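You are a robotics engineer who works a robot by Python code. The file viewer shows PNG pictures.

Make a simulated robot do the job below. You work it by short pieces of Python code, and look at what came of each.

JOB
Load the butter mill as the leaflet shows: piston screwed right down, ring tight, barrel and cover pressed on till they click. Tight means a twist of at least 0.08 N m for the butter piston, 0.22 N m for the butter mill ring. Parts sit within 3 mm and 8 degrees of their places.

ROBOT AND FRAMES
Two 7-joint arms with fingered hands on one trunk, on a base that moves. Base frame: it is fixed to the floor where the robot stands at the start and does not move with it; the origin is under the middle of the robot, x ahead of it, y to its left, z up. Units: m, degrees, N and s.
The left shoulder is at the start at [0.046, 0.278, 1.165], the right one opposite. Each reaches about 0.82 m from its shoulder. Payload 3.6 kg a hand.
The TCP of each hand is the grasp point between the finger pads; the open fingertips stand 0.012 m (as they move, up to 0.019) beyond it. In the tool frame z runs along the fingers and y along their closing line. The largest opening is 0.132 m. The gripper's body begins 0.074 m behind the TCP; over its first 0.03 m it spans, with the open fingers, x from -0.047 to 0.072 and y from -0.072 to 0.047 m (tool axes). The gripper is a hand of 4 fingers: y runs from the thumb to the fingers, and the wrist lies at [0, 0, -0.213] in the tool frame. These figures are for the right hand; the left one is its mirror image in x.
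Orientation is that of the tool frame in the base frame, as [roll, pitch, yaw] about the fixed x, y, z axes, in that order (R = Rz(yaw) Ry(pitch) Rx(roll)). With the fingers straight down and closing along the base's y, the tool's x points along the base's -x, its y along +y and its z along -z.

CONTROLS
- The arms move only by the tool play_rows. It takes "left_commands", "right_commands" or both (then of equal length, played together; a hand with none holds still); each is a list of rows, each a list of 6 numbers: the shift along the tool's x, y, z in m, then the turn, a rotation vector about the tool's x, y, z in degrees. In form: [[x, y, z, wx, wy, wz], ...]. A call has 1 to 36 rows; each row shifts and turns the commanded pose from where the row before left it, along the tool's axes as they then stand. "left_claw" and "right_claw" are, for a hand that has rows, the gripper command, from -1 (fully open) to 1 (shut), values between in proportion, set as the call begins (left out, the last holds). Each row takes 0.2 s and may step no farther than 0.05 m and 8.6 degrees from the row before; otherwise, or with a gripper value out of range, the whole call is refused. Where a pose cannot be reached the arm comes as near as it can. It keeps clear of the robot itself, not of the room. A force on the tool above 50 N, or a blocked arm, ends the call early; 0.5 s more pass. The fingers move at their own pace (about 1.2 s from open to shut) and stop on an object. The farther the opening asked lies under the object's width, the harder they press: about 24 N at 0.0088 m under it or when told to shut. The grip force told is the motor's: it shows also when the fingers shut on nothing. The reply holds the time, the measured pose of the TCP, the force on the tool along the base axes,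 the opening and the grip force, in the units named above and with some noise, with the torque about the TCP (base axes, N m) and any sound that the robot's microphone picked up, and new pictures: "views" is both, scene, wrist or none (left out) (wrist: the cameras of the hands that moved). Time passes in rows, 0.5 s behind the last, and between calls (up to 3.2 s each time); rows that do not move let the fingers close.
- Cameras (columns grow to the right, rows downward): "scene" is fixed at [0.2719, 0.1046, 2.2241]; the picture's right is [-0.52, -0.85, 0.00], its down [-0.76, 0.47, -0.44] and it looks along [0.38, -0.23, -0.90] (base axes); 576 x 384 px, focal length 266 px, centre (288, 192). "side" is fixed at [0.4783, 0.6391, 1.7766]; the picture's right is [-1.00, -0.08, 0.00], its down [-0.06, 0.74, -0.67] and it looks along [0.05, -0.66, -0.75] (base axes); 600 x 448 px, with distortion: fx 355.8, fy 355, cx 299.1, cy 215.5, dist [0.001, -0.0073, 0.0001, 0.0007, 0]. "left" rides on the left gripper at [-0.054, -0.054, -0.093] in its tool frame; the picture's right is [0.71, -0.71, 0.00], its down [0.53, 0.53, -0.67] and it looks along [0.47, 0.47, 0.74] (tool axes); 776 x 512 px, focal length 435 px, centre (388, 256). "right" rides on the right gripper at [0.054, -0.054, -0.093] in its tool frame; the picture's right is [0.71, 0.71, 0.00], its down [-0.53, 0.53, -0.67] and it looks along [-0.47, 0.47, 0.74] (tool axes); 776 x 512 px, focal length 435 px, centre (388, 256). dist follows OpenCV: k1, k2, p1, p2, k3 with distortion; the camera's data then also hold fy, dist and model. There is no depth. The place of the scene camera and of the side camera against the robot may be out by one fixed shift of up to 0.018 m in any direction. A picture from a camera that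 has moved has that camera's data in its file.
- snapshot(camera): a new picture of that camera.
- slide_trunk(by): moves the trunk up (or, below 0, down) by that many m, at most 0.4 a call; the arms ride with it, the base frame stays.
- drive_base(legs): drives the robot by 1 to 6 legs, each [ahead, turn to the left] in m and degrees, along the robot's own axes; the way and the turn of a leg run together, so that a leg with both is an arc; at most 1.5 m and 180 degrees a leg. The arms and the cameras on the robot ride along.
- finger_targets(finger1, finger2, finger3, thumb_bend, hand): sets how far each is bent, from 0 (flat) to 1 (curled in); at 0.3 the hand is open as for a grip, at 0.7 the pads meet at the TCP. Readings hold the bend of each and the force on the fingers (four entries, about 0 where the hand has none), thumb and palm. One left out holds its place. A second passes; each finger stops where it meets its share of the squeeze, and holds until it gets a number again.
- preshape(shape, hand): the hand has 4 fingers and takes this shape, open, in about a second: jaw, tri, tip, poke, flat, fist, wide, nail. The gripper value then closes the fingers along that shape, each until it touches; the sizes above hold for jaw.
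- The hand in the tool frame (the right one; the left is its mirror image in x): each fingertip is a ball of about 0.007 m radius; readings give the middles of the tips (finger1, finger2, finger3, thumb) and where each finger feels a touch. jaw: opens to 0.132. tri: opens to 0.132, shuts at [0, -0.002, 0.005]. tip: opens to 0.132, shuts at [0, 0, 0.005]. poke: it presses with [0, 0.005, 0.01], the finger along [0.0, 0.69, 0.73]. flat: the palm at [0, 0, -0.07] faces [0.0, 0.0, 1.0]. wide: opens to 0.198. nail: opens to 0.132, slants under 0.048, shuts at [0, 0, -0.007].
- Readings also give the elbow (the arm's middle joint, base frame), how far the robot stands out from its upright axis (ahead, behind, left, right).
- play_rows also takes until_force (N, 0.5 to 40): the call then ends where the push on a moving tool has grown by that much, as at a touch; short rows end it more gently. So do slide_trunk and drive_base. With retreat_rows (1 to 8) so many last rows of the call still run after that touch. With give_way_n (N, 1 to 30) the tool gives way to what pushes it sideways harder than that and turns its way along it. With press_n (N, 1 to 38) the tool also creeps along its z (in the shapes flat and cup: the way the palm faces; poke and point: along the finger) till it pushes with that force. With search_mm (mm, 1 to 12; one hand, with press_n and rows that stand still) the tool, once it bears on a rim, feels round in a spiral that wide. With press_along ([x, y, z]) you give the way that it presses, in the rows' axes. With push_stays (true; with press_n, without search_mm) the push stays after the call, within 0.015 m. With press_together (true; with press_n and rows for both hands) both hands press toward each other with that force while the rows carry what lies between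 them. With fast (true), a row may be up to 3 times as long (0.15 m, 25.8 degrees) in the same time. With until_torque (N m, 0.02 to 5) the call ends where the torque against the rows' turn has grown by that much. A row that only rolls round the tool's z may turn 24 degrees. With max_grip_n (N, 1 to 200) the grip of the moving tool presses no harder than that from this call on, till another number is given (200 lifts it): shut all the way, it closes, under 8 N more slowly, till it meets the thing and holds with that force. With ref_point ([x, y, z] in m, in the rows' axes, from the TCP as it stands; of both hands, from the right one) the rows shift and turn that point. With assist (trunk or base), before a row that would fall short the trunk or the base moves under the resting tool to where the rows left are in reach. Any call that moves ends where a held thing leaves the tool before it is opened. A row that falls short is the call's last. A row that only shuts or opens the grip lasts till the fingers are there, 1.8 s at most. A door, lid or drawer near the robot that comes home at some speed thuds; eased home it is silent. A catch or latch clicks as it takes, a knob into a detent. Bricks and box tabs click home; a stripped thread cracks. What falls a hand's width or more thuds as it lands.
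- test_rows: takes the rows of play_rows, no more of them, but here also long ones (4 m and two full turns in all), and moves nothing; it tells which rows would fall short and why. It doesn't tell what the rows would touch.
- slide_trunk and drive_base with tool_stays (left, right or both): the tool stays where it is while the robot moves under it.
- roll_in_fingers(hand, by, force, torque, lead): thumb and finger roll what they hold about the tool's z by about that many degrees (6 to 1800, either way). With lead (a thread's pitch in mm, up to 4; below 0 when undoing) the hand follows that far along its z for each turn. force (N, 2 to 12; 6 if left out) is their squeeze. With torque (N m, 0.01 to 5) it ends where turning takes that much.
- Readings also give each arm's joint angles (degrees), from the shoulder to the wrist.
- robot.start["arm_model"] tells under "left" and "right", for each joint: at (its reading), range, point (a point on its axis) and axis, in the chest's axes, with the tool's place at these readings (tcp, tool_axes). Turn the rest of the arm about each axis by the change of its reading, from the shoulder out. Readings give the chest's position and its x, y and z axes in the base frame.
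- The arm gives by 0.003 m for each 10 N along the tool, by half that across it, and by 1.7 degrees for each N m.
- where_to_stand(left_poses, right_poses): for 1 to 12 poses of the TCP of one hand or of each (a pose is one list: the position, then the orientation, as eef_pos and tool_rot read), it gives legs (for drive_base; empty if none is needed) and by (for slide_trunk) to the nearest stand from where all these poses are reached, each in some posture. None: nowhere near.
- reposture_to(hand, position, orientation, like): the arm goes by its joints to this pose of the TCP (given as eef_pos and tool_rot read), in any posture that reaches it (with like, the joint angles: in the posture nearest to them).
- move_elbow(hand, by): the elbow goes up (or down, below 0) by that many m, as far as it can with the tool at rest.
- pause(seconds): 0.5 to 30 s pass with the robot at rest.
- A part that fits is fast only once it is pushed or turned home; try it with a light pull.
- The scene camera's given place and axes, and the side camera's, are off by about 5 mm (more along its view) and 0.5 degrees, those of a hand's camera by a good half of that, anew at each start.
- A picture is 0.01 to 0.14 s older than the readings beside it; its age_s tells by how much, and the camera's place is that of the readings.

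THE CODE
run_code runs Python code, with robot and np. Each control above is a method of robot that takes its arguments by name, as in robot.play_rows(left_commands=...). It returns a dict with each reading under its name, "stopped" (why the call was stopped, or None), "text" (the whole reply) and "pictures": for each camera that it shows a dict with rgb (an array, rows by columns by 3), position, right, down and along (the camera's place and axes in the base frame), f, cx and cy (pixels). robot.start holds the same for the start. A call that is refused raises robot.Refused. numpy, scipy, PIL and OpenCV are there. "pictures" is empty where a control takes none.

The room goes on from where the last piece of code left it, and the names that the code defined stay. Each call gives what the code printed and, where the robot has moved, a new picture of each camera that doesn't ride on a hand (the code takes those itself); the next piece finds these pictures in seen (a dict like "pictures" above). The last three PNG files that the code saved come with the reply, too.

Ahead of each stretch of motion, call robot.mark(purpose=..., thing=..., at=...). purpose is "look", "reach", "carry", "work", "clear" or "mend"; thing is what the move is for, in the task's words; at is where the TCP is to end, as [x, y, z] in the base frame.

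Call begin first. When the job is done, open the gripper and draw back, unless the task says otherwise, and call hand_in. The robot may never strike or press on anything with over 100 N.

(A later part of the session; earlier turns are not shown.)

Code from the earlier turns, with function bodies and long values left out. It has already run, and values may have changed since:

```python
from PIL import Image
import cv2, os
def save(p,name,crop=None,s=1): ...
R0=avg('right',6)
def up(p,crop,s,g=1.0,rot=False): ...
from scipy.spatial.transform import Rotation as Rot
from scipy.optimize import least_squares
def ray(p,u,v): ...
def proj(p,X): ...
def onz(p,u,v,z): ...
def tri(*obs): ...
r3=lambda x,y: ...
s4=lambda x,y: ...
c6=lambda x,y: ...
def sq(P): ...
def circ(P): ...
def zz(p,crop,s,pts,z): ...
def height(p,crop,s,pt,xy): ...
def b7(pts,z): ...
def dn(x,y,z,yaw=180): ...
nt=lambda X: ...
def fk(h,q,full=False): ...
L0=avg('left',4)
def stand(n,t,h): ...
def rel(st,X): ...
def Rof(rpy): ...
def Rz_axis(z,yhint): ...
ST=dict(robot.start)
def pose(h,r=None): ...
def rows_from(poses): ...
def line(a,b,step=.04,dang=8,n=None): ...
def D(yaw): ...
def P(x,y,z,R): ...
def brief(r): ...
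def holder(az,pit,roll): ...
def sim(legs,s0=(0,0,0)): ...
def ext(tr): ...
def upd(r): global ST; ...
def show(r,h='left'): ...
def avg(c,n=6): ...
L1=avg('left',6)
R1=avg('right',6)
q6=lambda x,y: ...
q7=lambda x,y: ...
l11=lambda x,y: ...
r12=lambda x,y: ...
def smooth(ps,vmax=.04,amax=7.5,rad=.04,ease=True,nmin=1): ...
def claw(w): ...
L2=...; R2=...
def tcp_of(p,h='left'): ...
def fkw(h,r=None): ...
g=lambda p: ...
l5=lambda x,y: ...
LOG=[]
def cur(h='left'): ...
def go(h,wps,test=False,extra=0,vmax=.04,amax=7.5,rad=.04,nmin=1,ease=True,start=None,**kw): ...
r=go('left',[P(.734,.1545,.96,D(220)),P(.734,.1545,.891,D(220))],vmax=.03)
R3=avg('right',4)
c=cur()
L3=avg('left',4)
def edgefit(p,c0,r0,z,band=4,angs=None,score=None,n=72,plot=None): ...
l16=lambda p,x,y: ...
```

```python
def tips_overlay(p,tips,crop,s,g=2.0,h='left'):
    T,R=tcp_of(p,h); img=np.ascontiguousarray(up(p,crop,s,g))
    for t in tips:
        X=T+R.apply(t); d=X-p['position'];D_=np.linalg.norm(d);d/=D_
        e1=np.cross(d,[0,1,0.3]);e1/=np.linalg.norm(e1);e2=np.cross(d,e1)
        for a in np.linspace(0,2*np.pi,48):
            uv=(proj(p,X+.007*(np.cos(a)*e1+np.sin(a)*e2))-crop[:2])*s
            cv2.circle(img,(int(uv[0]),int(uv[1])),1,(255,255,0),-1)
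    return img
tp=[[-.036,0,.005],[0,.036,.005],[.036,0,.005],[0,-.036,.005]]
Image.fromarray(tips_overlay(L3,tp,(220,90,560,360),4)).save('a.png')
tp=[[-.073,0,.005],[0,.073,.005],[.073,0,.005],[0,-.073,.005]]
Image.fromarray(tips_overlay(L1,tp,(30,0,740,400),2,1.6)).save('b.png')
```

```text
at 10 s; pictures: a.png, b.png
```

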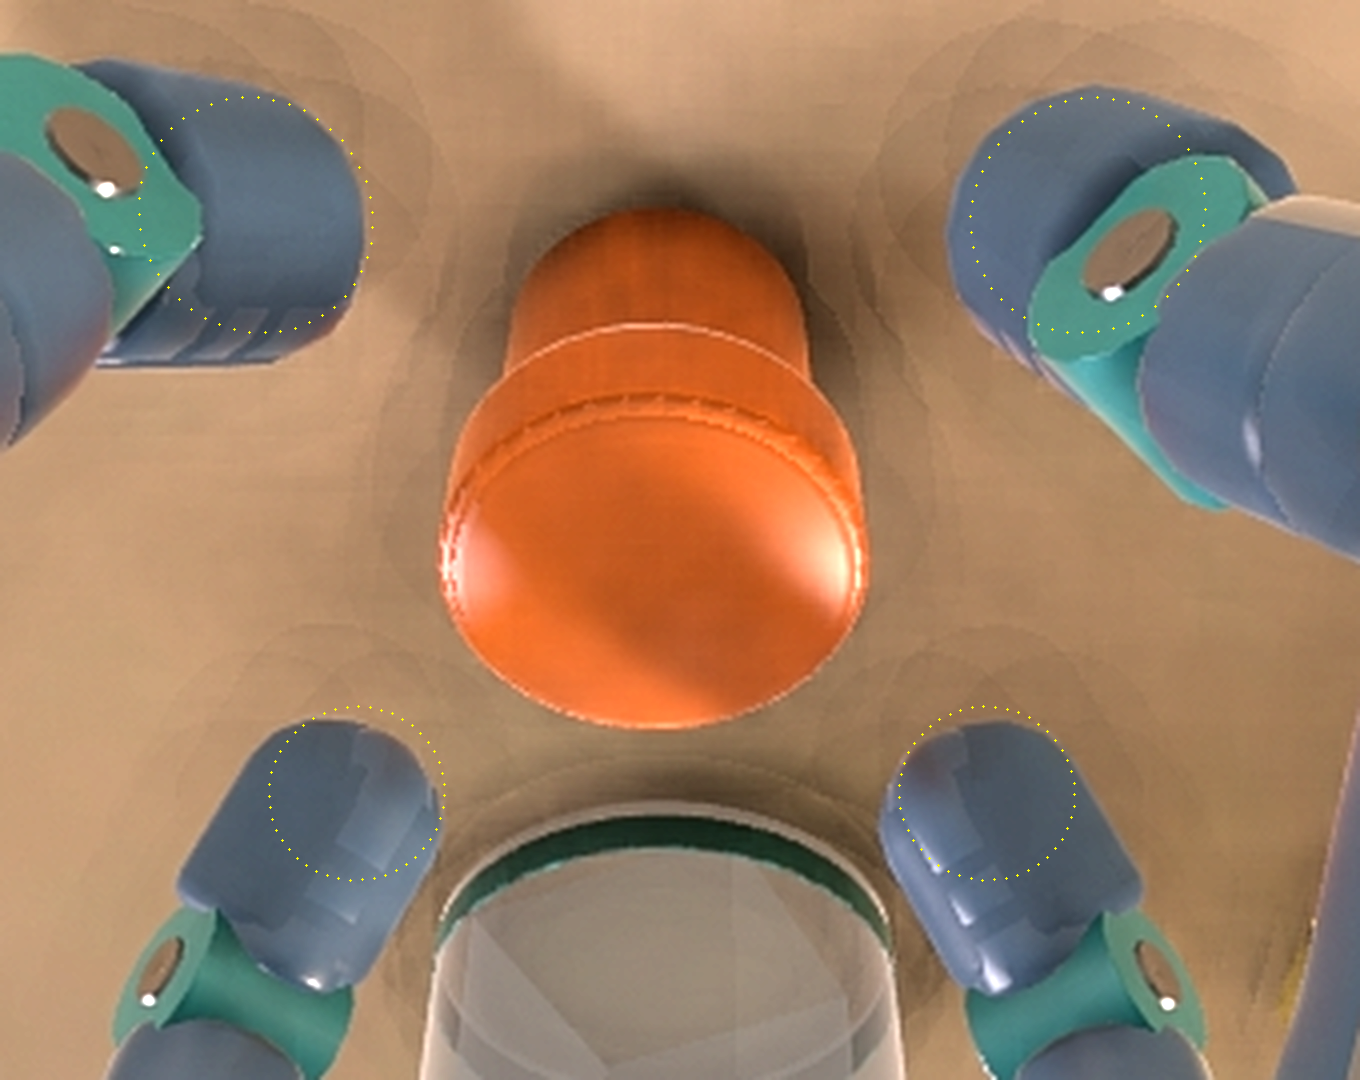

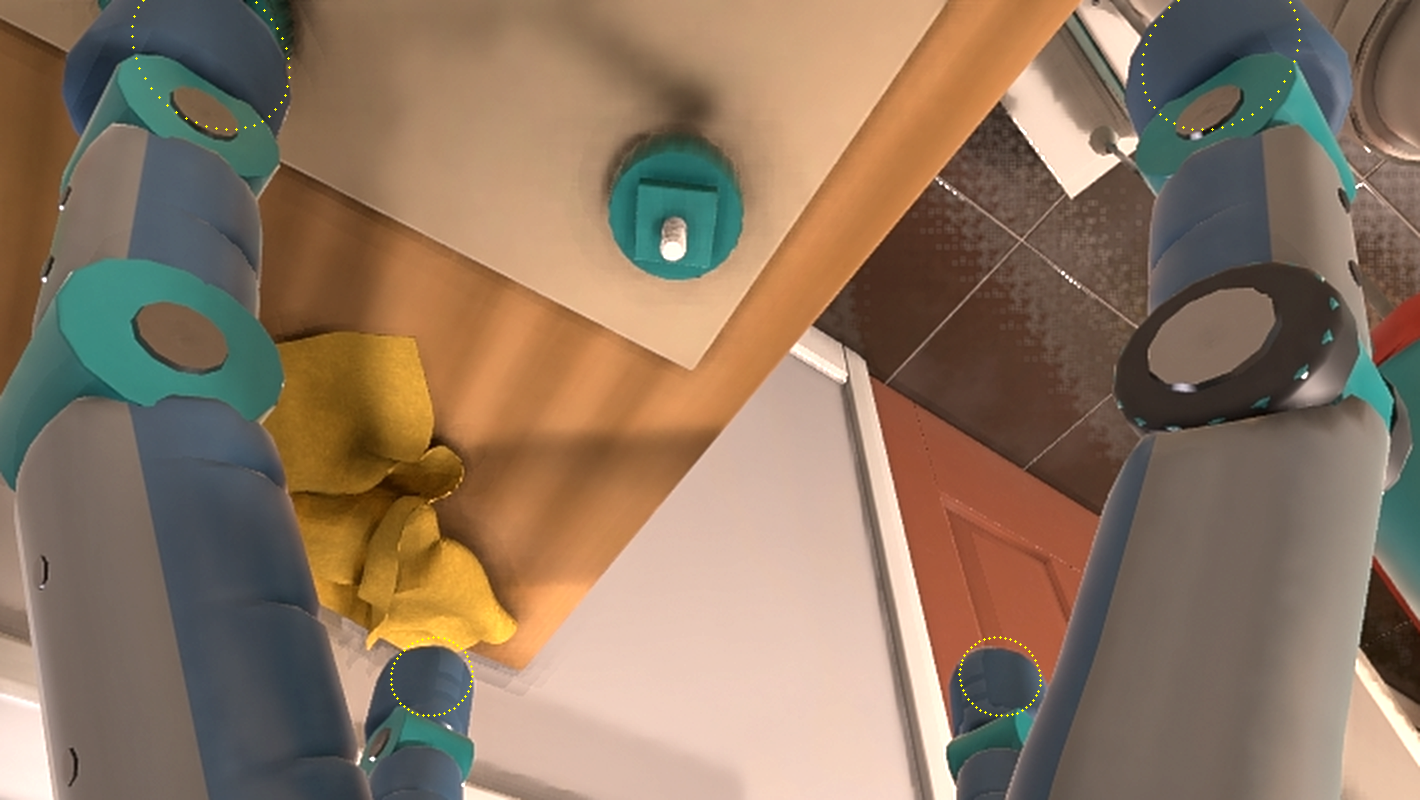

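```python
r=go('left',[P(.7345,.155,.8893,D(220))],nmin=2)
r=upd(robot.play_rows(left_commands=[[0]*6]*3,left_claw=1.0));show(r)
c=cur();print(c[0],c[1].as_euler('xyz',degrees=True))
L4=avg('left',4);Image.fromarray(up(L4,(240,100,540,360),4,1.8)).save('a.png')
```

```text
at [0.736  0.1542 0.8866] [-179.52   -0.09 -140.34] err mm [ 1.5 -0.8 -2.7]
stopped: None
clock: 13.4
left_eef_pos: [0.7366, 0.1532, 0.886]
left_tool_rot: [-179.6, 0.0, -140.4]
left_ft_force: [-0.6, 0.5, -0.8]
left_mean force: [-0.15, 0.06, 0.16]
left_ft_torque: [-0.03, 0.02, 0.01]
left_grip_width: 0.0255
left_gripper_force: 24.4
left_shape: jaw
left_bend: [0.63, 0.61, 0.63, 0.64]
left_finger forces: [20.6, 22.9, 20.1, 0.1, 22.9, 0.1]
left_fingertips: [[-0.0195, 0.0004, 0.0038], [-0.0004, 0.022, 0.0043], [0.0189, -0.0004, 0.0042], [-0.0003, -0.0158, 0.0054]]
left_touch: [[-0.0156, -0.0003, 0.0044], [-0.0001, 0.0195, 0.0056], [0.0164, 0.0013, 0.004], [-0.0001, -0.0126, 0.0048]]
left_joint angles: [80.1, 35.4, -74.4, 62.9, -92.5, 83.3, -17.6]
left_elbow: [0.4764, 0.2863, 1.1337]
left joints allow a turn about the tool's z of: [150.0, -190.0]
robot x, y, heading: [0.2013, -0.1302, 10.2]
chest position: [0.2064, -0.1264, 1.1485]
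[0.7358 0.1535 0.8864] [-179.5525   -0.0722 -140.3584]
at 13 s; pictures: scene, side, a.png
```

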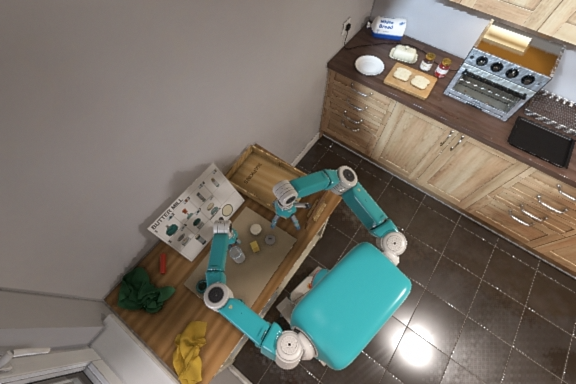

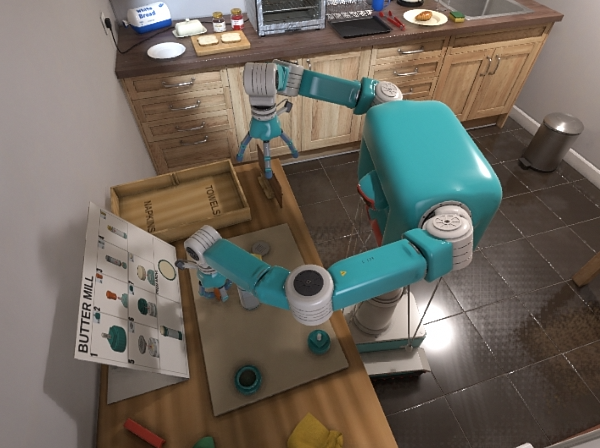

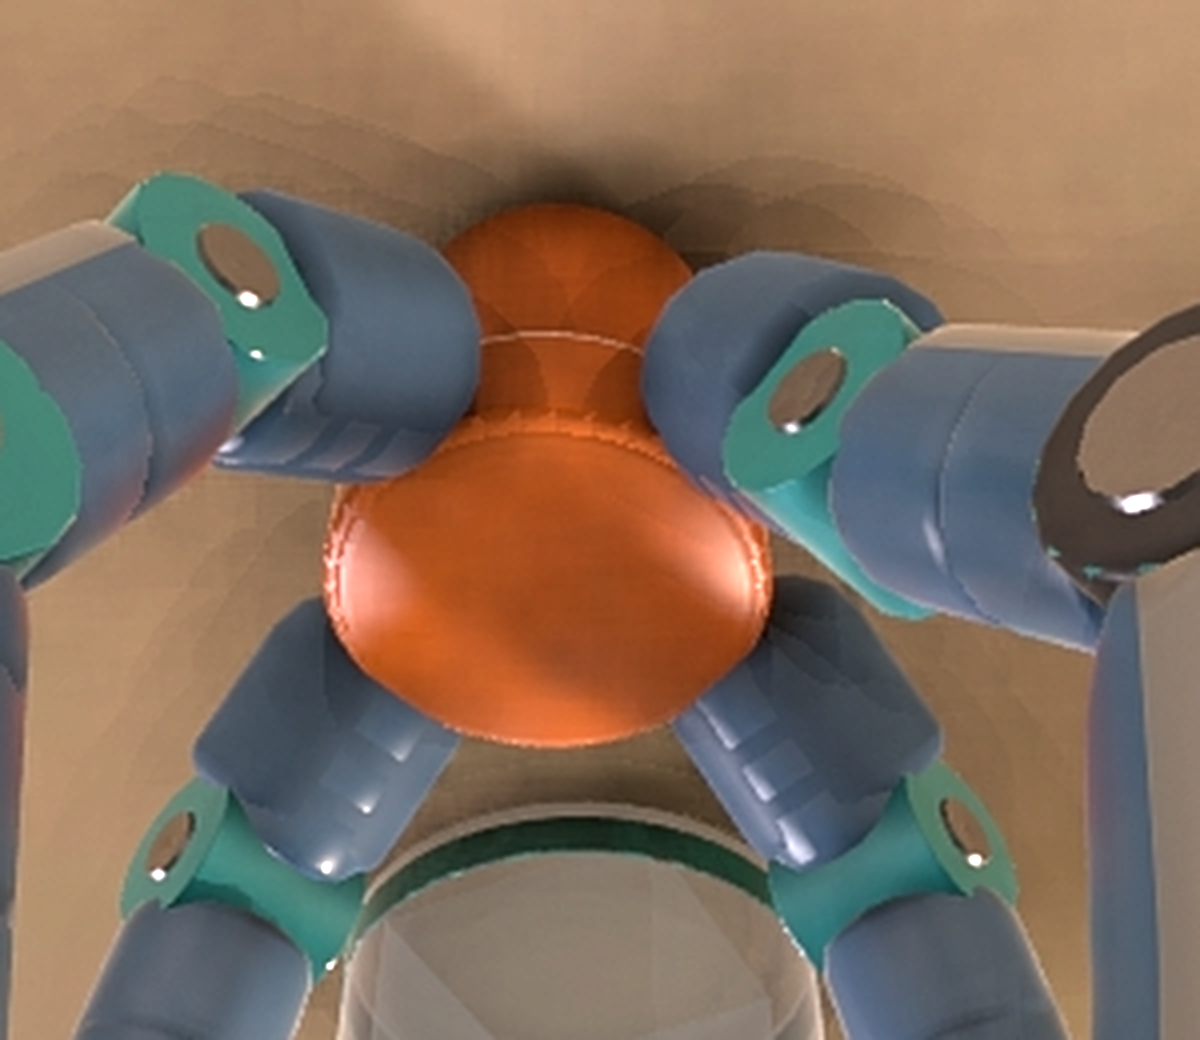

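```python
def ypath(pts):
    return [P(x,y,z,D(yaw)) for x,y,z,yaw in pts]
BA=np.array([.4515,.2685])
off=D(10).apply([-.0003,.003,0])
w2=ypath([(.736,.154,1.05,220),(.60,.21,1.05,290),(*(BA-off[:2]),1.02,360),(*(BA-off[:2]),.968,370)])
t=go('left',w2,test=True,rad=[.04,.05,.04],amax=8.2)
if 'every row' in t['text']:
    robot.mark(purpose='carry',thing='butter piston',at=[*(BA-off[:2]),.935])
    r=go('left',w2,rad=[.04,.05,.04],amax=8.2);show(r)
    L5=avg('left',6);save(L5,'a.png',s=1.6);Image.fromarray(up(L5,(280,20,500,300),4,1.8)).save('b.png')
```

```text
24 rows: every row is in reach
at [0.4499 0.2717 0.9702] [-179.92   -0.17   10.11] err mm [-1.4  0.2  2.2]
stopped: None
clock: 18.7
left_eef_pos: [0.4496, 0.2705, 0.9693]
left_tool_rot: [-179.9, -0.1, 10.0]
left_ft_force: [-0.1, 0.0, -0.9]
left_ft_torque: [0.02, 0.02, -0.02]
left_grip_width: 0.0256
left_gripper_force: 24.3
left_shape: jaw
left_bend: [0.63, 0.61, 0.63, 0.64]
left_finger forces: [20.9, 24.0, 21.0, 0.0, 21.4, 0.0]
left_fingertips: [[-0.0195, 0.0004, 0.0038], [-0.0004, 0.022, 0.0043], [0.0189, -0.0004, 0.0042], [-0.0003, -0.0158, 0.0054]]
left_touch: [[-0.0155, -0.0002, 0.0034], [0.0003, 0.0195, 0.0051], [0.0158, 0.0001, 0.0041], [-0.0007, -0.0129, 0.0054]]
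left_joint angles: [74.8, 95.8, -72.2, 135.9, -82.2, 78.8, 146.6]
left_elbow: [0.2342, 0.458, 1.2376]
left joints allow a turn about the tool's z of: [310.0, -20.0]
robot x, y, heading: [0.2013, -0.1302, 10.2]
chest position: [0.2057, -0.1269, 1.1496]
at 19 s; pictures: scene, side, a.png, b.png
```

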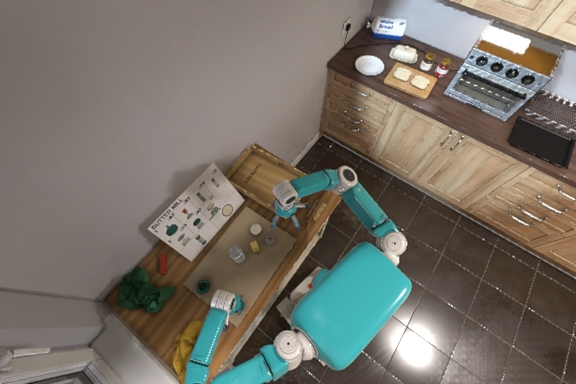

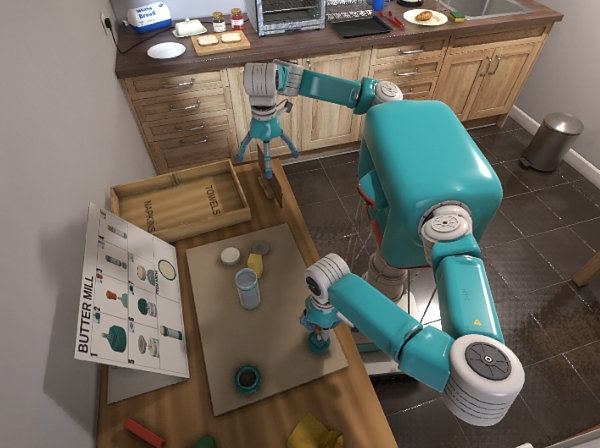

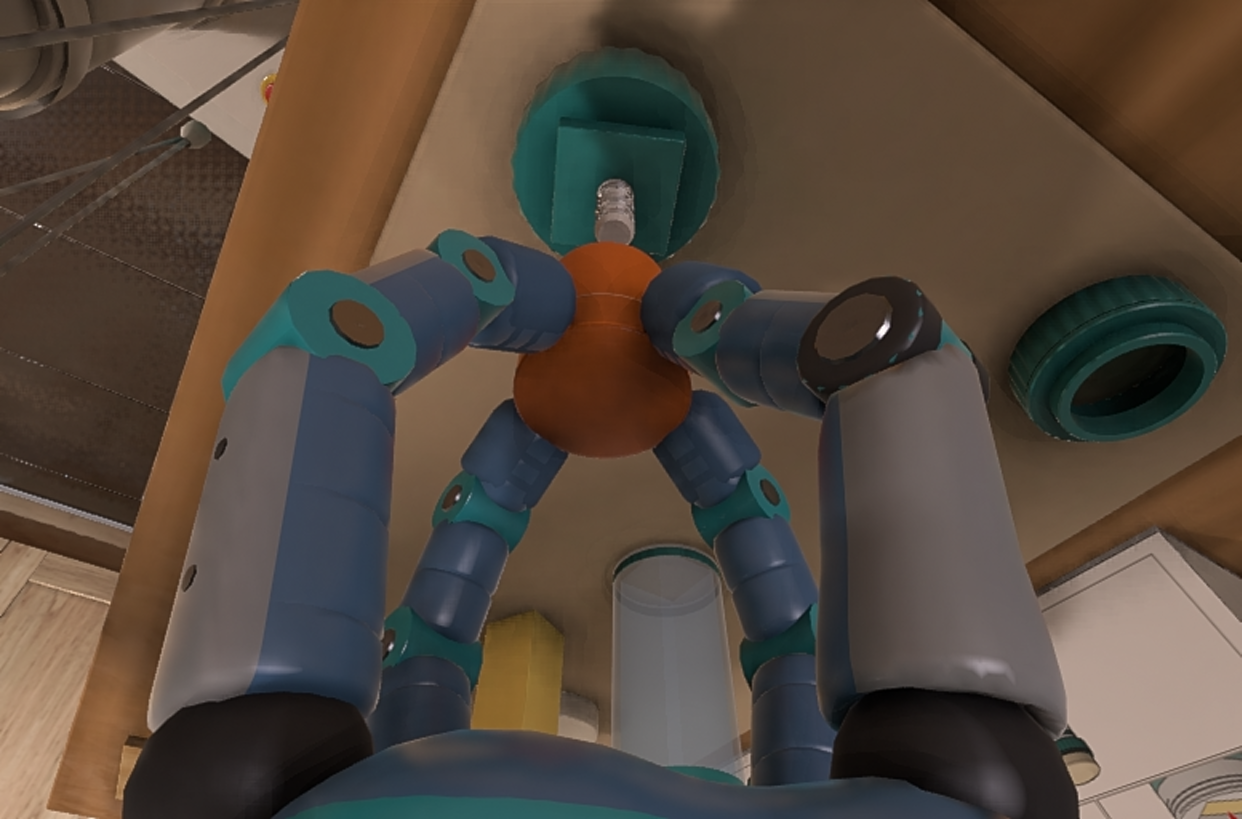

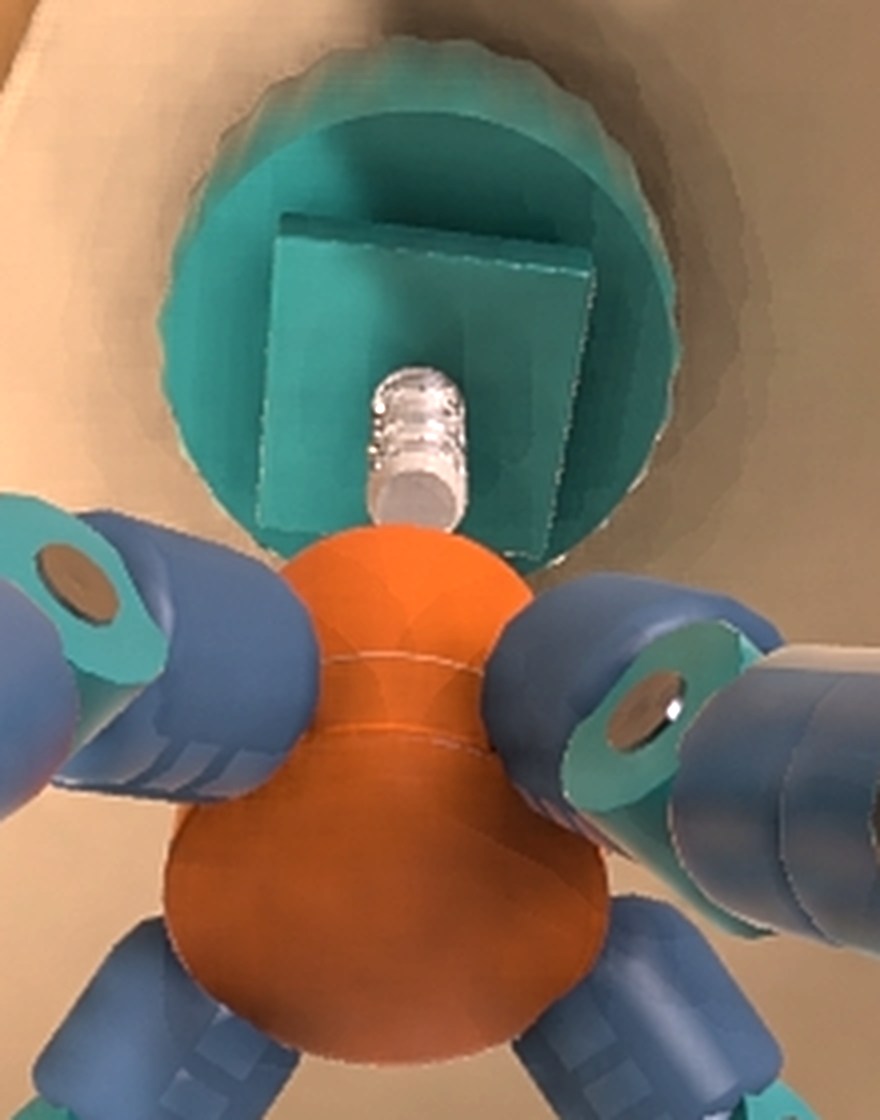

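```python
def corr(p,m):
    """apply mount correction m=(t in cam axes mm, rotvec in cam axes deg)"""
    A=np.c_[p['right'],p['down'],p['along']]; u,_,vt=np.linalg.svd(A);A=u@vt
    B=A@Rot.from_rotvec(np.radians(m[3:6])).as_matrix()
    q=dict(p);q['position']=p['position']+A@np.array(m[:3])/1000;q['right'],q['down'],q['along']=B.T; return q
def px(crop,s,pts): return np.array(pts,float)/s+np.array(crop[:2])
OBS=[]  # (kind,cam,hand,key,uv,sigma)
def ob(kind,p,h,key,uv,sg=.5): OBS.append((kind,p,h,key,np.atleast_2d(uv),sg))
ob('sq',L1,'L','boss',px((325,60),11,[(268,358),(700,400),(655,805),(247,765)]))
ob('sq',L5,'L','boss',px((280,20),4,[(276,236),(596,272),(542,558),(258,526)]))
ob('sq',R0,'R','boss',px((515,200),12,[(382,465),(740,445),(325,722)]))
ob('pt',L1,'L','spin',px((325,60),11,[(450,722)]));ob('pt',L5,'L','spin',px((280,20),4,[(418,500)]));ob('pt',R0,'R','spin',px((515,200),12,[(595,738)]))
ob('ci',L1,'L','basetop',px((325,60),11,[(105,520),(175,310),(460,178),(720,270),(843,520),(770,740),(480,880),(200,755)]),.7)
ob('ci',L5,'L','basetop',px((280,20),4,[(160,335),(215,205),(320,128),(420,110),(540,140),(640,235),(679,345),(640,470),(560,560),(215,490)]),.9)
ob('ci',R0,'R','basetop',px((515,200),12,[(207,580),(400,340),(560,310),(700,335),(803,450),(750,610),(420,755),(260,700)]),.7)
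ob('ci',L2,'L','ptop',px((335,25),10,[(137,590),(185,400),(300,290),(470,250),(660,300),(770,430),(805,590),(740,790),(600,905),(470,930),(300,880),(185,760)]),.7)
ob('ci',L3,'L','ptop',px((310,125),6,[(120,630),(160,500),(280,410),(440,380),(600,410),(720,505),(762,635),(700,765),(560,866),(440,883),(300,856),(175,755)]),.7)
ob('ci',R1,'R','ptop',px((400,140),6,[(85,768),(110,725),(165,710),(225,728),(247,770),(220,815),(165,831),(110,815)]),.9)
ob('ci',L2,'L','pbot',px((335,25),10,[(290,235),(370,145),(480,112),(590,145),(680,235)]),.7)
ob('ci',L3,'L','pbot',px((310,125),6,[(240,215),(330,128),(445,102),(560,128),(650,210)]),.7)
ob('ci',L2,'L','bbot',px((305,145),5,[(195,210),(270,120),(400,80),(520,115),(600,210)]),.7)
ob('ci',L3,'L','bbot',px((220,90),4,[(440,920),(520,838),(665,800),(800,835),(888,920)]),.7)
ob('ci',L4,'L','bbot',px((240,100),4,[(365,905),(440,838),(580,802),(700,828),(770,872)]),.7)
ob('ci',R1,'R','bbot',px((400,140),6,[(520,382),(580,374),(650,395),(697,445),(412,500)]),.9)
ob('ci',L5,'L','bbot',px((0,0),1.6,[(613,572),(630,552),(667,542),(703,551),(721,570)]),.9)
ob('pt',L0,'L','matNL',px((0,0),1.6,[(552,41)]),.8);ob('pt',L1,'L','matNL',px((0,0),1.5,[(565,277)]),.8);ob('pt',R1,'R','matNL',px((0,0),1.5,[(1158,299)]),1)
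for k,a,b in [('bu0',(250,353),(860,712)),('bu1',(440,283),(708,805)),('bu2',(517,430),(565,683)),('bu3',(328,510),(712,595))]:
    ob('pt',R1,'R',k,q6(*a)[1:],.7);ob('pt',R0,'R',k,q7(*b)[1:],.7)
ob('pt',L2,'L','bu0',px((0,0),1.6,[(858,398)]),1) if False else None
V=dict(bx=.452,by=.2685,zsh=.88,rb=.028,zboss=.886,hw=.016,byaw=49.,zsp=.907,px=.7345,py=.155,pz=.888,pr=.0157,pr2=.0117,zm=.856,cx=.648,cy=.162,cr=.0275,mx=.372,my=.317,bz=.934,ux=.648,uy=.067,uh=.0155,uyaw=82.)
def sqc(cx,cy,z,hw,yaw): return np.array([[cx+hw*2**.5*np.cos(np.radians(yaw+45+90*i)),cy+hw*2**.5*np.sin(np.radians(yaw+45+90*i)),z] for i in range(4)])
def model(v):
    M=dict(boss=sqc(v['bx'],v['by'],v['zboss'],v['hw'],v['byaw']),spin=[v['bx'],v['by'],v['zsp']],basetop=(v['bx'],v['by'],v['zsh'],v['rb']),
      ptop=(v['px'],v['py'],v['pz'],v['pr']),pbot=(v['px'],v['py'],v['zm'],v['pr2']),bbot=(v['cx'],v['cy'],v['zm'],v['cr']),matNL=[v['mx'],v['my'],v['zm']])
    for i in range(4): M['bu%d'%i]=sqc(v['ux'],v['uy'],v['bz'],v['uh'],v['uyaw'])
    return M
TH=np.linspace(0,2*np.pi,361)
def cres(q,uv,pts3):
    U=proj(q,pts3);out=[]
    for w in uv:
        i=np.argmin(((U[:-1]-w)**2).sum(1));t=U[i+1]-U[i-1 if i else -2];t/=np.linalg.norm(t);out.append(t[0]*(w-U[i])[1]-t[1]*(w-U[i])[0])
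    return np.array(out)
def resid(x,keys,det=False):
    mL,mR=x[:6],x[6:12];v=dict(zip(keys,x[12:]));M=model(v);out=[mL[:3]/2.2,mL[3:]/.25,mR[:3]/2.2,mR[3:]/.25]
    for kind,p,h,key,uv,sg in OBS:
        q=corr(p,mL if h=='L' else mR)
        if kind=='ci':
            c=M[key];e=cres(q,uv,np.c_[c[0]+c[3]*np.cos(TH),c[1]+c[3]*np.sin(TH),np.full(361,c[2])])
        else:
            U=proj(q,np.atleast_2d(M[key]));e=np.concatenate([w-U[np.argmin(((U-w)**2).sum(1))] for w in uv])
        if det: print(kind,h,key,e.round(1))
        out.append(e/sg)
    # fingertip evidence (left): lateral shift of the mid points of near and far tip pairs
    T,R=tcp_of(L3);q=corr(L3,mL)
    out.append([(proj(q,T+R.apply([-.016,-.016,.005]))[0]-384.06)/.8,(proj(q,T+R.apply([.016,.016,.005]))[0]-385.3)/.6])
    return np.concatenate(out)
def solve(det=True):
    global ML,MR,V
    keys=list(V);x0=np.r_[np.zeros(12),[V[k] for k in keys]]
    s=least_squares(resid,x0,args=(keys,),loss='soft_l1',x_scale=np.r_[np.ones(3),.1*np.ones(3),np.ones(3),.1*np.ones(3),[1 if 'yaw' in k else .001 for k in keys]])
    sd=np.sqrt(np.diag(np.linalg.pinv(s.jac.T@s.jac)))
    ML,MR=s.x[:6],s.x[6:12];V=dict(zip(keys,s.x[12:]));resid(s.x,keys,det)
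    print('ML',ML,sd[:6],'\nMR',MR,sd[6:12]);print({k:(round(float(V[k]),4),round(float(e),4)) for k,e in zip(keys,sd[12:])})
solve()
```

```text
sq L boss [ 0.1  0.7 -0.7 -0.1 -0.4 -0.4  0.3  0.2]
sq L boss [-0.   0.1  0.3 -0.4 -0.6  0.4 -0.6 -0. ]
sq R boss [-0.2  0.1 -0.1 -0.3  0.2 -0.2]
pt L spin [-0.7  0.9]
pt L spin [ 0.3 -0.1]
pt R spin [-0.  -0.3]
ci L basetop [ 0.4  0.4 -0.2  0.5  0.6 -0.1 -0.1  0.2]
ci L basetop [ 1.6  0.3 -0.2 -0.5 -0.4 -0.2  1.5 -0.8  0.3 -1. ]
ci R basetop [-0.2  0.6 -0.2 -0.6 -0.4 -0.3  0.1 -0.1]
ci L ptop [-0.7 -0.   0.2  0.   1.2  0.8  0.3  0.1  0.4  0.3 -0.1 -0.6]
ci L ptop [ 0.1  0.5  0.  -0.5  0.1 -0.2 -0.6 -2.1  0.2  0.3  0.4 -1.2]
ci R ptop [-0.2  0.3 -0.1 -0.3  0.2  0.8  0.7  0.1]
ci L pbot [-1.6 -0.5  0.2 -0.  -0. ]
ci L pbot [ 1.7  0.3 -0.5 -0.4  0.5]
ci L bbot [-0.2 -0.7  0.4  0.5  0.8]
ci L bbot [ 0.6 -1.1  0.  -1.5 -0.6]
ci L bbot [-1.1  0.2  2.1  0.8 -0.1]
ci R bbot [-0.3 -0.3 -0.5  0.8 -0.6]
ci L bbot [-0.3  0.1  0.8  0.2  1.1]
pt L matNL [ 0.3 -0.6]
pt L matNL [-1.1  0.5]
pt R matNL [ 0.4 -0.1]
pt R bu0 [ 0.1 -1. ]
pt R bu0 [-0.2 -0.4]
pt R bu1 [-0.8  1. ]
pt R bu1 [ 0.1 -0.2]
pt R bu2 [0.4 0.1]
pt R bu2 [-0.3 -0.1]
pt R bu3 [0.3 1. ]
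pt R bu3 [-0. -0.]
ML [ 1.8325 -2.3189 -2.3013  0.0901 -0.3662 -0.2261] [0.2825 1.9266 2.0731 0.1035 0.081  0.1051] 
MR [ 1.125  -1.5252 -1.8716  0.1241  0.08   -0.0402] [1.5646 2.1834 2.3079 0.2203 0.1848 0.1353]
{'bx': (0.452, 0.0002), 'by': (0.2693, 0.0002), 'zsh': (0.8754, 0.0028), 'rb': (0.0283, 0.0002), 'zboss': (0.8829, 0.0028), 'hw': (0.0165, 0.0001), 'byaw': (48.4405, 0.3312), 'zsp': (0.9044, 0.0028), 'px': (0.7347, 0.0004), 'py': (0.1551, 0.0002), 'pz': (0.8855, 0.0027), 'pr': (0.016, 0.0001), 'pr2': (0.0127, 0.0003), 'zm': (0.8522, 0.0028), 'cx': (0.6478, 0.0003), 'cy': (0.1623, 0.0002), 'cr': (0.0277, 0.0003), 'mx': (0.3749, 0.0006), 'my': (0.3154, 0.0008), 'bz': (0.9326, 0.0027), 'ux': (0.6456, 0.0009), 'uy': (0.0672, 0.0013), 'uh': (0.0156, 0.0002), 'uyaw': (82.6346, 0.8781)}
at 19 s; pictures: none, as the robot has not moved
```

```python
_res0=resid
def resid(x,keys,det=False):
    T,R=tcp_of(L3);q=corr(L3,x[:6]);X=T+R.apply([.018,.018,.005])
    return np.r_[_res0(x,keys,det),(proj(q,X)[1]-proj(L3,X)[1]-3.0)/1.0]
solve(False)
def C(p,h='left'): return corr(p,ML if h=='left' else MR)
def held_fit(p,circles,x0,h='left',prior=None):
    """circles: list of (dz along part axis (down), r, uv). pose x=(x,y,z of the origin in tool frame, tilt about x, y deg)"""
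    T,R=tcp_of(p,h);q=C(p,h)
    def f(x):
        Rp=R*Rot.from_rotvec(np.radians([x[3],x[4],0]));o=T+R.apply(x[:3]/1000);out=[]
        for dz,r_,uv in circles:
            out.append(cres(q,uv,o+Rp.apply(np.c_[r_*np.cos(TH),r_*np.sin(TH),np.full(361,dz)]))/.6)
        if prior is not None: out.append((x-np.array(x0))/np.array(prior))
        return np.concatenate(out)
    s=least_squares(f,np.array(x0,float),loss='soft_l1');print('fit',s.x,'sd',np.sqrt(np.diag(np.linalg.pinv(s.jac.T@s.jac))),'res',s.fun.round(1));return s.x
Lp=V['pz']-V['zm']
x=held_fit(L5,[(0,V['pr'],px((280,20),4,[(165,880),(200,975),(290,1045),(390,1065),(490,1042),(575,980),(609,890),(380,727),(440,738),(320,730)])),(Lp,V['pr2'],px((280,20),4,[(285,570),(335,536),(400,524),(470,541),(530,595)]))],[0,3,0,0,0],prior=[5,5,5,5,5])
Rp=Rot.from_rotvec(np.radians([x[3],x[4],0]));pb=x[:3]/1000+Rp.apply([0,0,Lp]);print('bottom in tool',pb)
T,R=tcp_of(L5);print('bottom now',T+R.apply(pb),'spindle',V['bx'],V['by'],V['zsp'])
T4,R4=tcp_of(L4);print('as it stood',R4.inv().apply(np.array([V['px'],V['py'],V['zm']])-T4),R4.inv().apply(np.array([V['px'],V['py'],V['pz']])-T4))
```

```text
ML [ 1.8674 -1.066  -3.6211  0.096  -0.373  -0.2254] [0.2808 0.44   0.8848 0.1038 0.0807 0.1048] 
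MR [ 1.04   -0.8432 -2.8932  0.0687  0.1003 -0.0234] [1.5681 1.668  2.0648 0.1818 0.1876 0.1315]
{'bx': (0.452, 0.0002), 'by': (0.2693, 0.0002), 'zsh': (0.8772, 0.0008), 'rb': (0.0283, 0.0002), 'zboss': (0.8847, 0.0007), 'hw': (0.0165, 0.0001), 'byaw': (48.4367, 0.331), 'zsp': (0.9062, 0.0007), 'px': (0.7347, 0.0004), 'py': (0.1551, 0.0002), 'pz': (0.8873, 0.0006), 'pr': (0.016, 0.0001), 'pr2': (0.0127, 0.0003), 'zm': (0.8541, 0.0007), 'cx': (0.6478, 0.0003), 'cy': (0.1623, 0.0002), 'cr': (0.0277, 0.0003), 'mx': (0.3749, 0.0006), 'my': (0.3155, 0.0008), 'bz': (0.9341, 0.0018), 'ux': (0.6456, 0.0009), 'uy': (0.0673, 0.0014), 'uh': (0.0156, 0.0002), 'uyaw': (82.6292, 0.8804)}
fit [0.2397 3.5424 1.0244 0.7013 0.0771] sd [0.2437 0.3194 0.5043 0.4206 0.3681] res [-0.   1.3 -1.  -1.5  0.8  1.3 -1.2  0.1  1.9 -1.1  0.2 -0.  -0.2 -0.1  0.1  0.   0.1  0.2  0.1  0. ]
bottom in tool [0.0003 0.0031 0.0343]
bottom now [0.4508 0.2687 0.9359] spindle 0.4519896977383327 0.2693000594158849 0.9061972611989699
as it stood [-0.0001  0.0022  0.0324] [-0.0001  0.002  -0.0009]
at 19 s; pictures: none, as the robot has not moved
```

```python
pb=np.array([.0001,.003,.0335]);BA=np.array([V['bx'],V['by']])
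tgt=np.r_[BA,.9095]-D(10).apply(pb)
r=go('left',[(tgt+[0,0,.008],D(10)),(tgt,D(10))],vmax=.012,extra=2)
T,R=cur();print('bottom',T+R.apply(pb),r['left_mean force'])
L6=avg('left',4);Image.fromarray(up(L6,(280,40,500,300),4,1.8)).save('b.png')
```

```text
at [0.451  0.2743 0.9415] [-179.96   -0.14    9.97] err mm [-0.4  2.  -1.5]
bottom [0.4517 0.2714 0.908 ] [0.2, -0.36, -0.31]
at 20 s; pictures: scene, side, b.png
```

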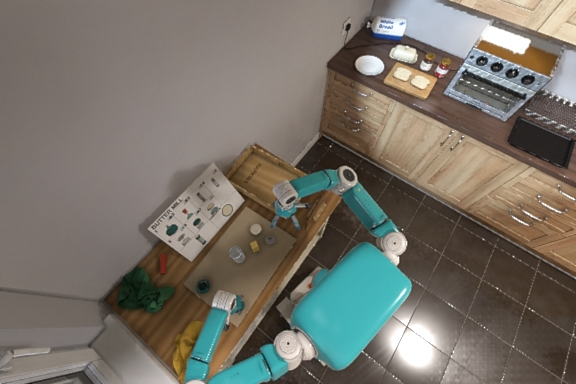

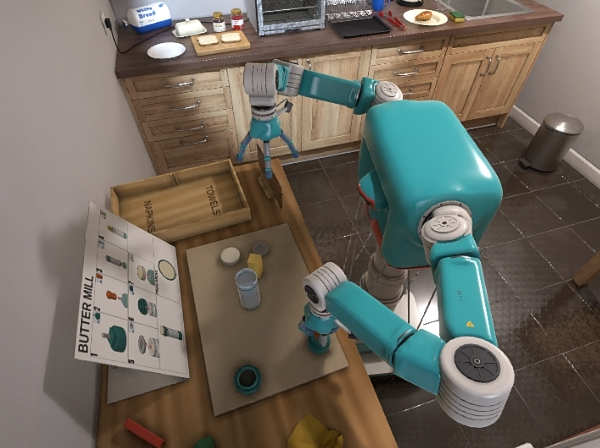

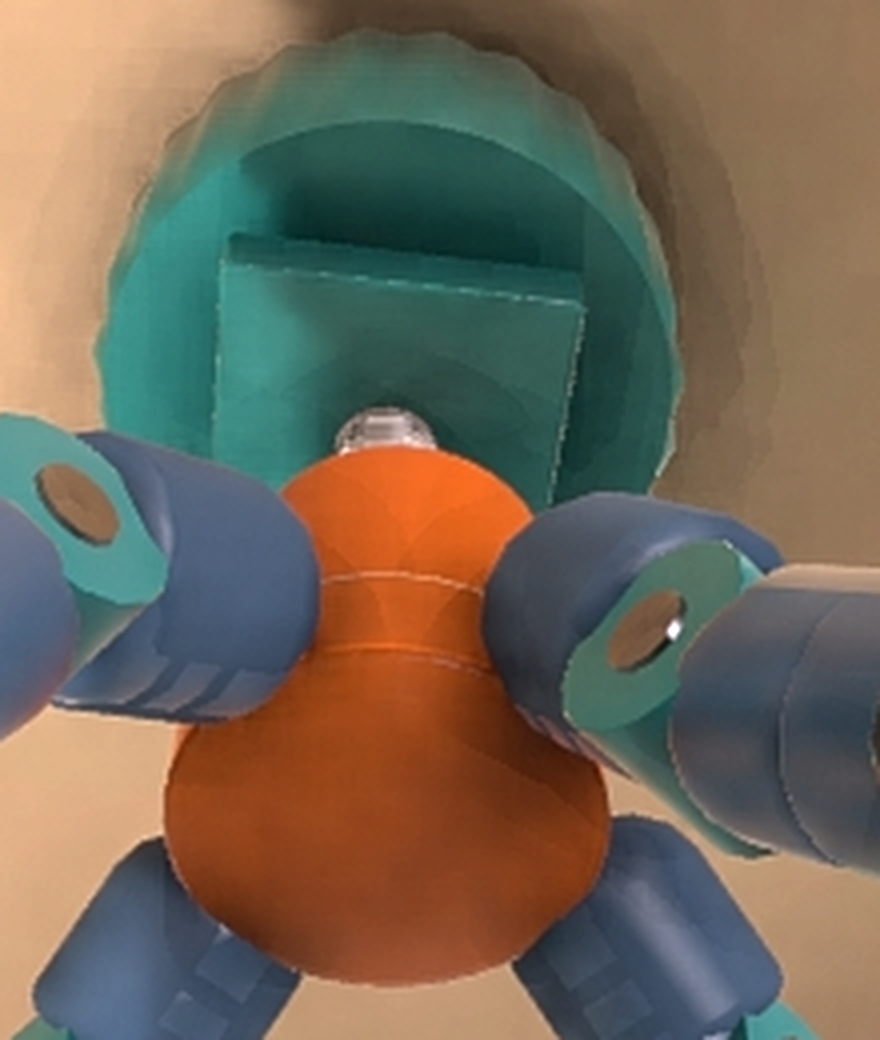

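```python
def nudge(h,dw,n=1,extra=0,rot=(0,0,0),**kw):
    T,R=cur(h); d=R.inv().apply(np.array(dw,float))/n
    rows=[[*map(float,d),*[float(x)/n for x in rot]]]*n+[[0.]*6]*extra
    r=upd(robot.play_rows(**{h+'_commands':rows},**kw));c=cur(h)
    print('moved',(1000*(c[0]-T)).round(1),'at',c[0],c[1].as_euler('xyz',degrees=True).round(2));return r
def brief2(r,h='left'):
    keep=('ft_force','mean force','ft_torque','grip_width','finger forces','fingertips','joint angles','mean torque')
    std=('eef_pos','tool_rot','gripper_force','shape','bend','touch','elbow')
    print('stopped:',r.get('stopped'))
    for l in r['text'].split('\n'):
        if l.startswith(('left','right')):
            if not l.startswith(h) or any(l.startswith(h+'_'+s) for s in std): continue
        if l.startswith(('stands out','trunk travel','chest','robot x')): continue
        print('  ',l)
r=nudge('left',[.0003,-.0017,0],extra=1)
T,R=cur();e=(T+R.apply(pb))[:2]-BA;print('err',e*1000)
if np.linalg.norm(e)<.0012:
    r=nudge('left',[0,0,-.02],n=10,until_force=4);brief2(r)
    T,R=cur();print('bottom',T+R.apply(pb))
L6=avg('left',4);Image.fromarray(up(L6,(280,40,500,300),4,1.8)).save('b.png')
```

```text
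moved [ 1.9 -2.5  1.1] at [0.4528 0.2718 0.9426] [-179.89   -0.2     9.98]
err [ 1.5619 -0.3505]
at 21 s; pictures: scene, side, b.png
```

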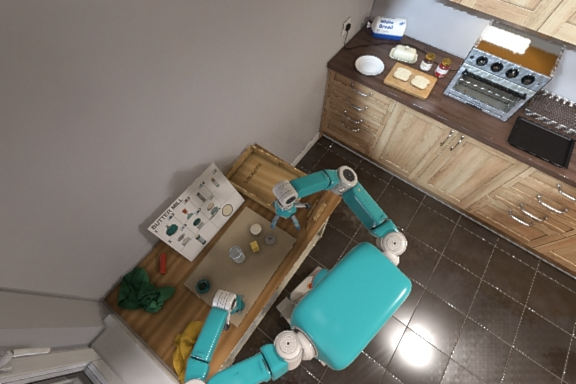

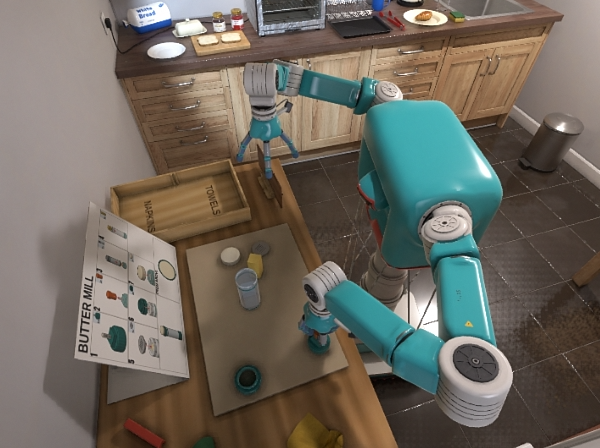

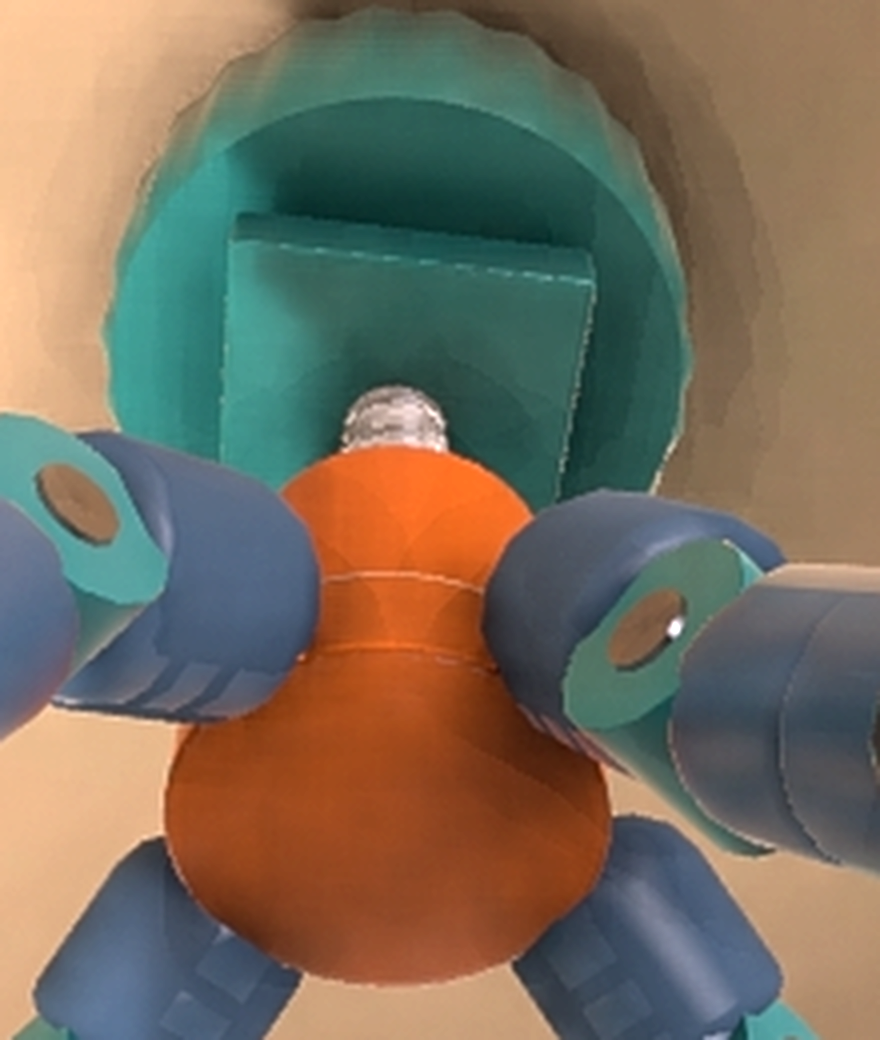

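```python
T,R=cur()
rows=[[*R.inv().apply([-.0008,.0003,-.0015]),0,0,0]]+[[0,0,.002,0,0,0]]*10
r=upd(robot.play_rows(left_commands=[[float(x) for x in q] for q in rows],until_force=4));brief2(r)
T,R=cur();print('bottom',T+R.apply(pb),R.as_euler('xyz',degrees=True))
L6=avg('left',4);Image.fromarray(up(L6,(280,40,500,300),4,1.8)).save('b.png')
```

```text
stopped: stopped in row 9 (left hand): the force on the tool changed by as much as was asked; the commanded pose now lies on the row's line, as far along as the tool got
   clock: 23.5
   left_ft_force: [-1.6, 0.3, 3.5]
   left_ft_torque: [0.0, 0.04, 0.01]
   left_grip_width: 0.0256
   left_finger forces: [22.6, 25.5, 22.4, 0.0, 19.6, 0.0]
   left_fingertips: [[-0.0195, 0.0004, 0.0038], [-0.0004, 0.022, 0.0043], [0.0189, -0.0004, 0.0042], [-0.0003, -0.0158, 0.0054]]
   left_joint angles: [72.3, 93.2, -77.7, 135.6, -89.1, 74.1, 148.2]
   left joints allow a turn about the tool's z of: [320.0, -20.0]
   stopped in row 9 (left hand): the force on the tool changed by as much as was asked; the commanded pose now lies on the row's line, as far along as the tool got
bottom [0.4524 0.2673 0.8947] [-179.9385   -0.101     9.9754]
at 24 s; pictures: scene, side, b.png
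```

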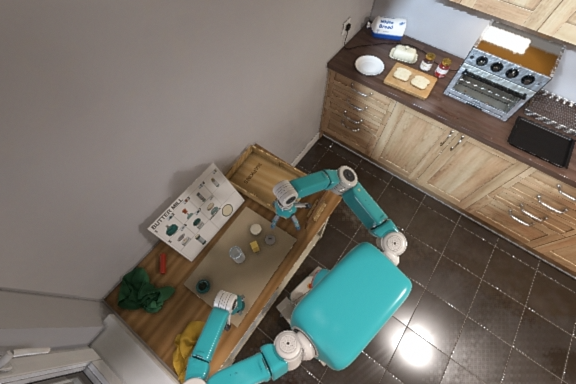

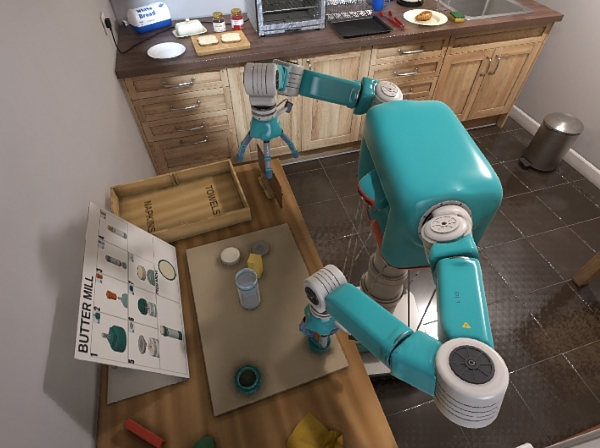

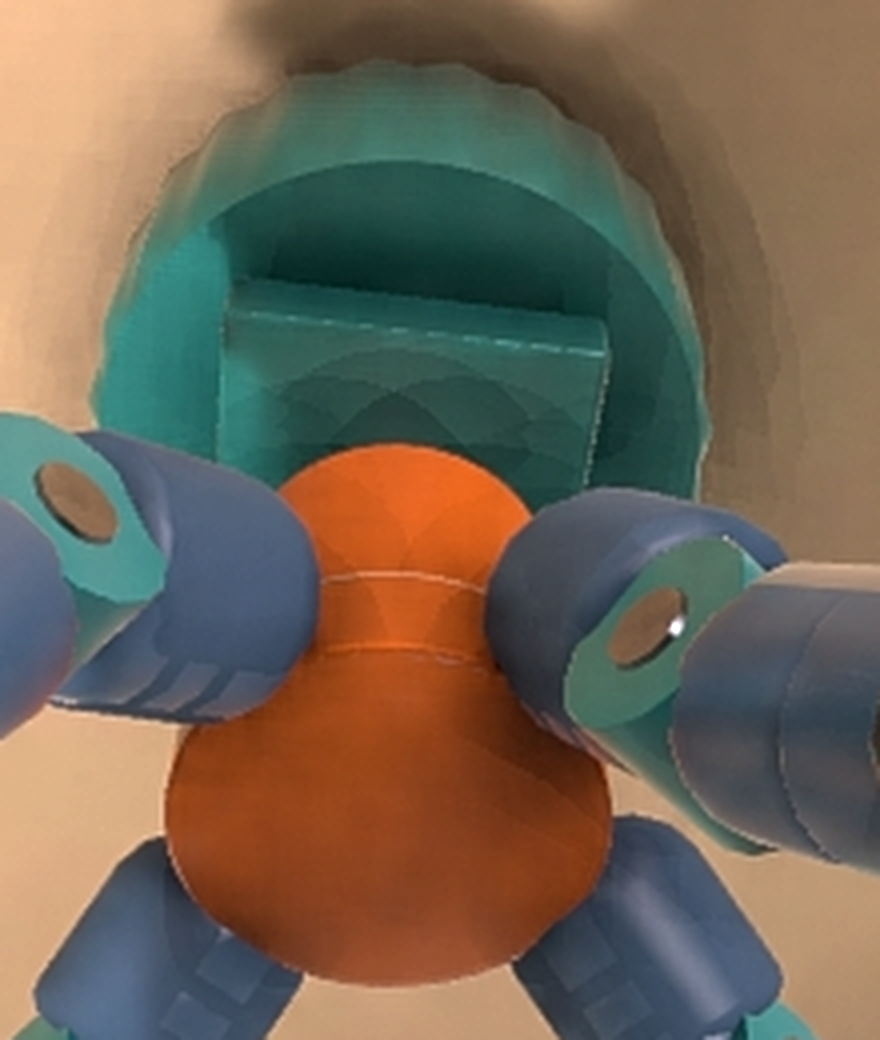

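```python
robot.mark(purpose='work',thing='butter piston',at=[float(BA[0]),float(BA[1]),.919])
rows=[[0,0,0,0,0,5.],[0,0,0,0,0,10.]]+[[0,0,0,0,0,15.]]*19+[[0,0,0,0,0,10.]]
r=upd(robot.play_rows(left_commands=rows,ref_point=[0.,.003,0.],press_n=10,until_torque=.13));brief2(r)
T,R=cur();print('bottom',T+R.apply(pb),R.as_euler('xyz',degrees=True))
L7=avg('left',4);Image.fromarray(up(L7,(280,40,500,300),4,1.8)).save('b.png')
```

```text
stopped: None
   clock: 28.4
   left_ft_force: [-1.1, -0.3, 8.6]
   left_ft_torque: [0.0, 0.04, 0.02]
   left_grip_width: 0.0256
   left_finger forces: [23.4, 26.1, 23.8, 0.1, 19.6, 0.1]
   left_fingertips: [[-0.0195, 0.0004, 0.0038], [-0.0004, 0.022, 0.0043], [0.0189, -0.0004, 0.0042], [-0.0003, -0.0158, 0.0054]]
   left_joint angles: [62.4, 92.2, -66.8, 135.9, -90.2, 76.8, -160.9]
   left joints allow a turn about the tool's z of: [10.0, -330.0]
bottom [0.4512 0.2676 0.8935] [179.9239  -0.3042  60.3764]
at 28 s; pictures: scene, side, b.png
```

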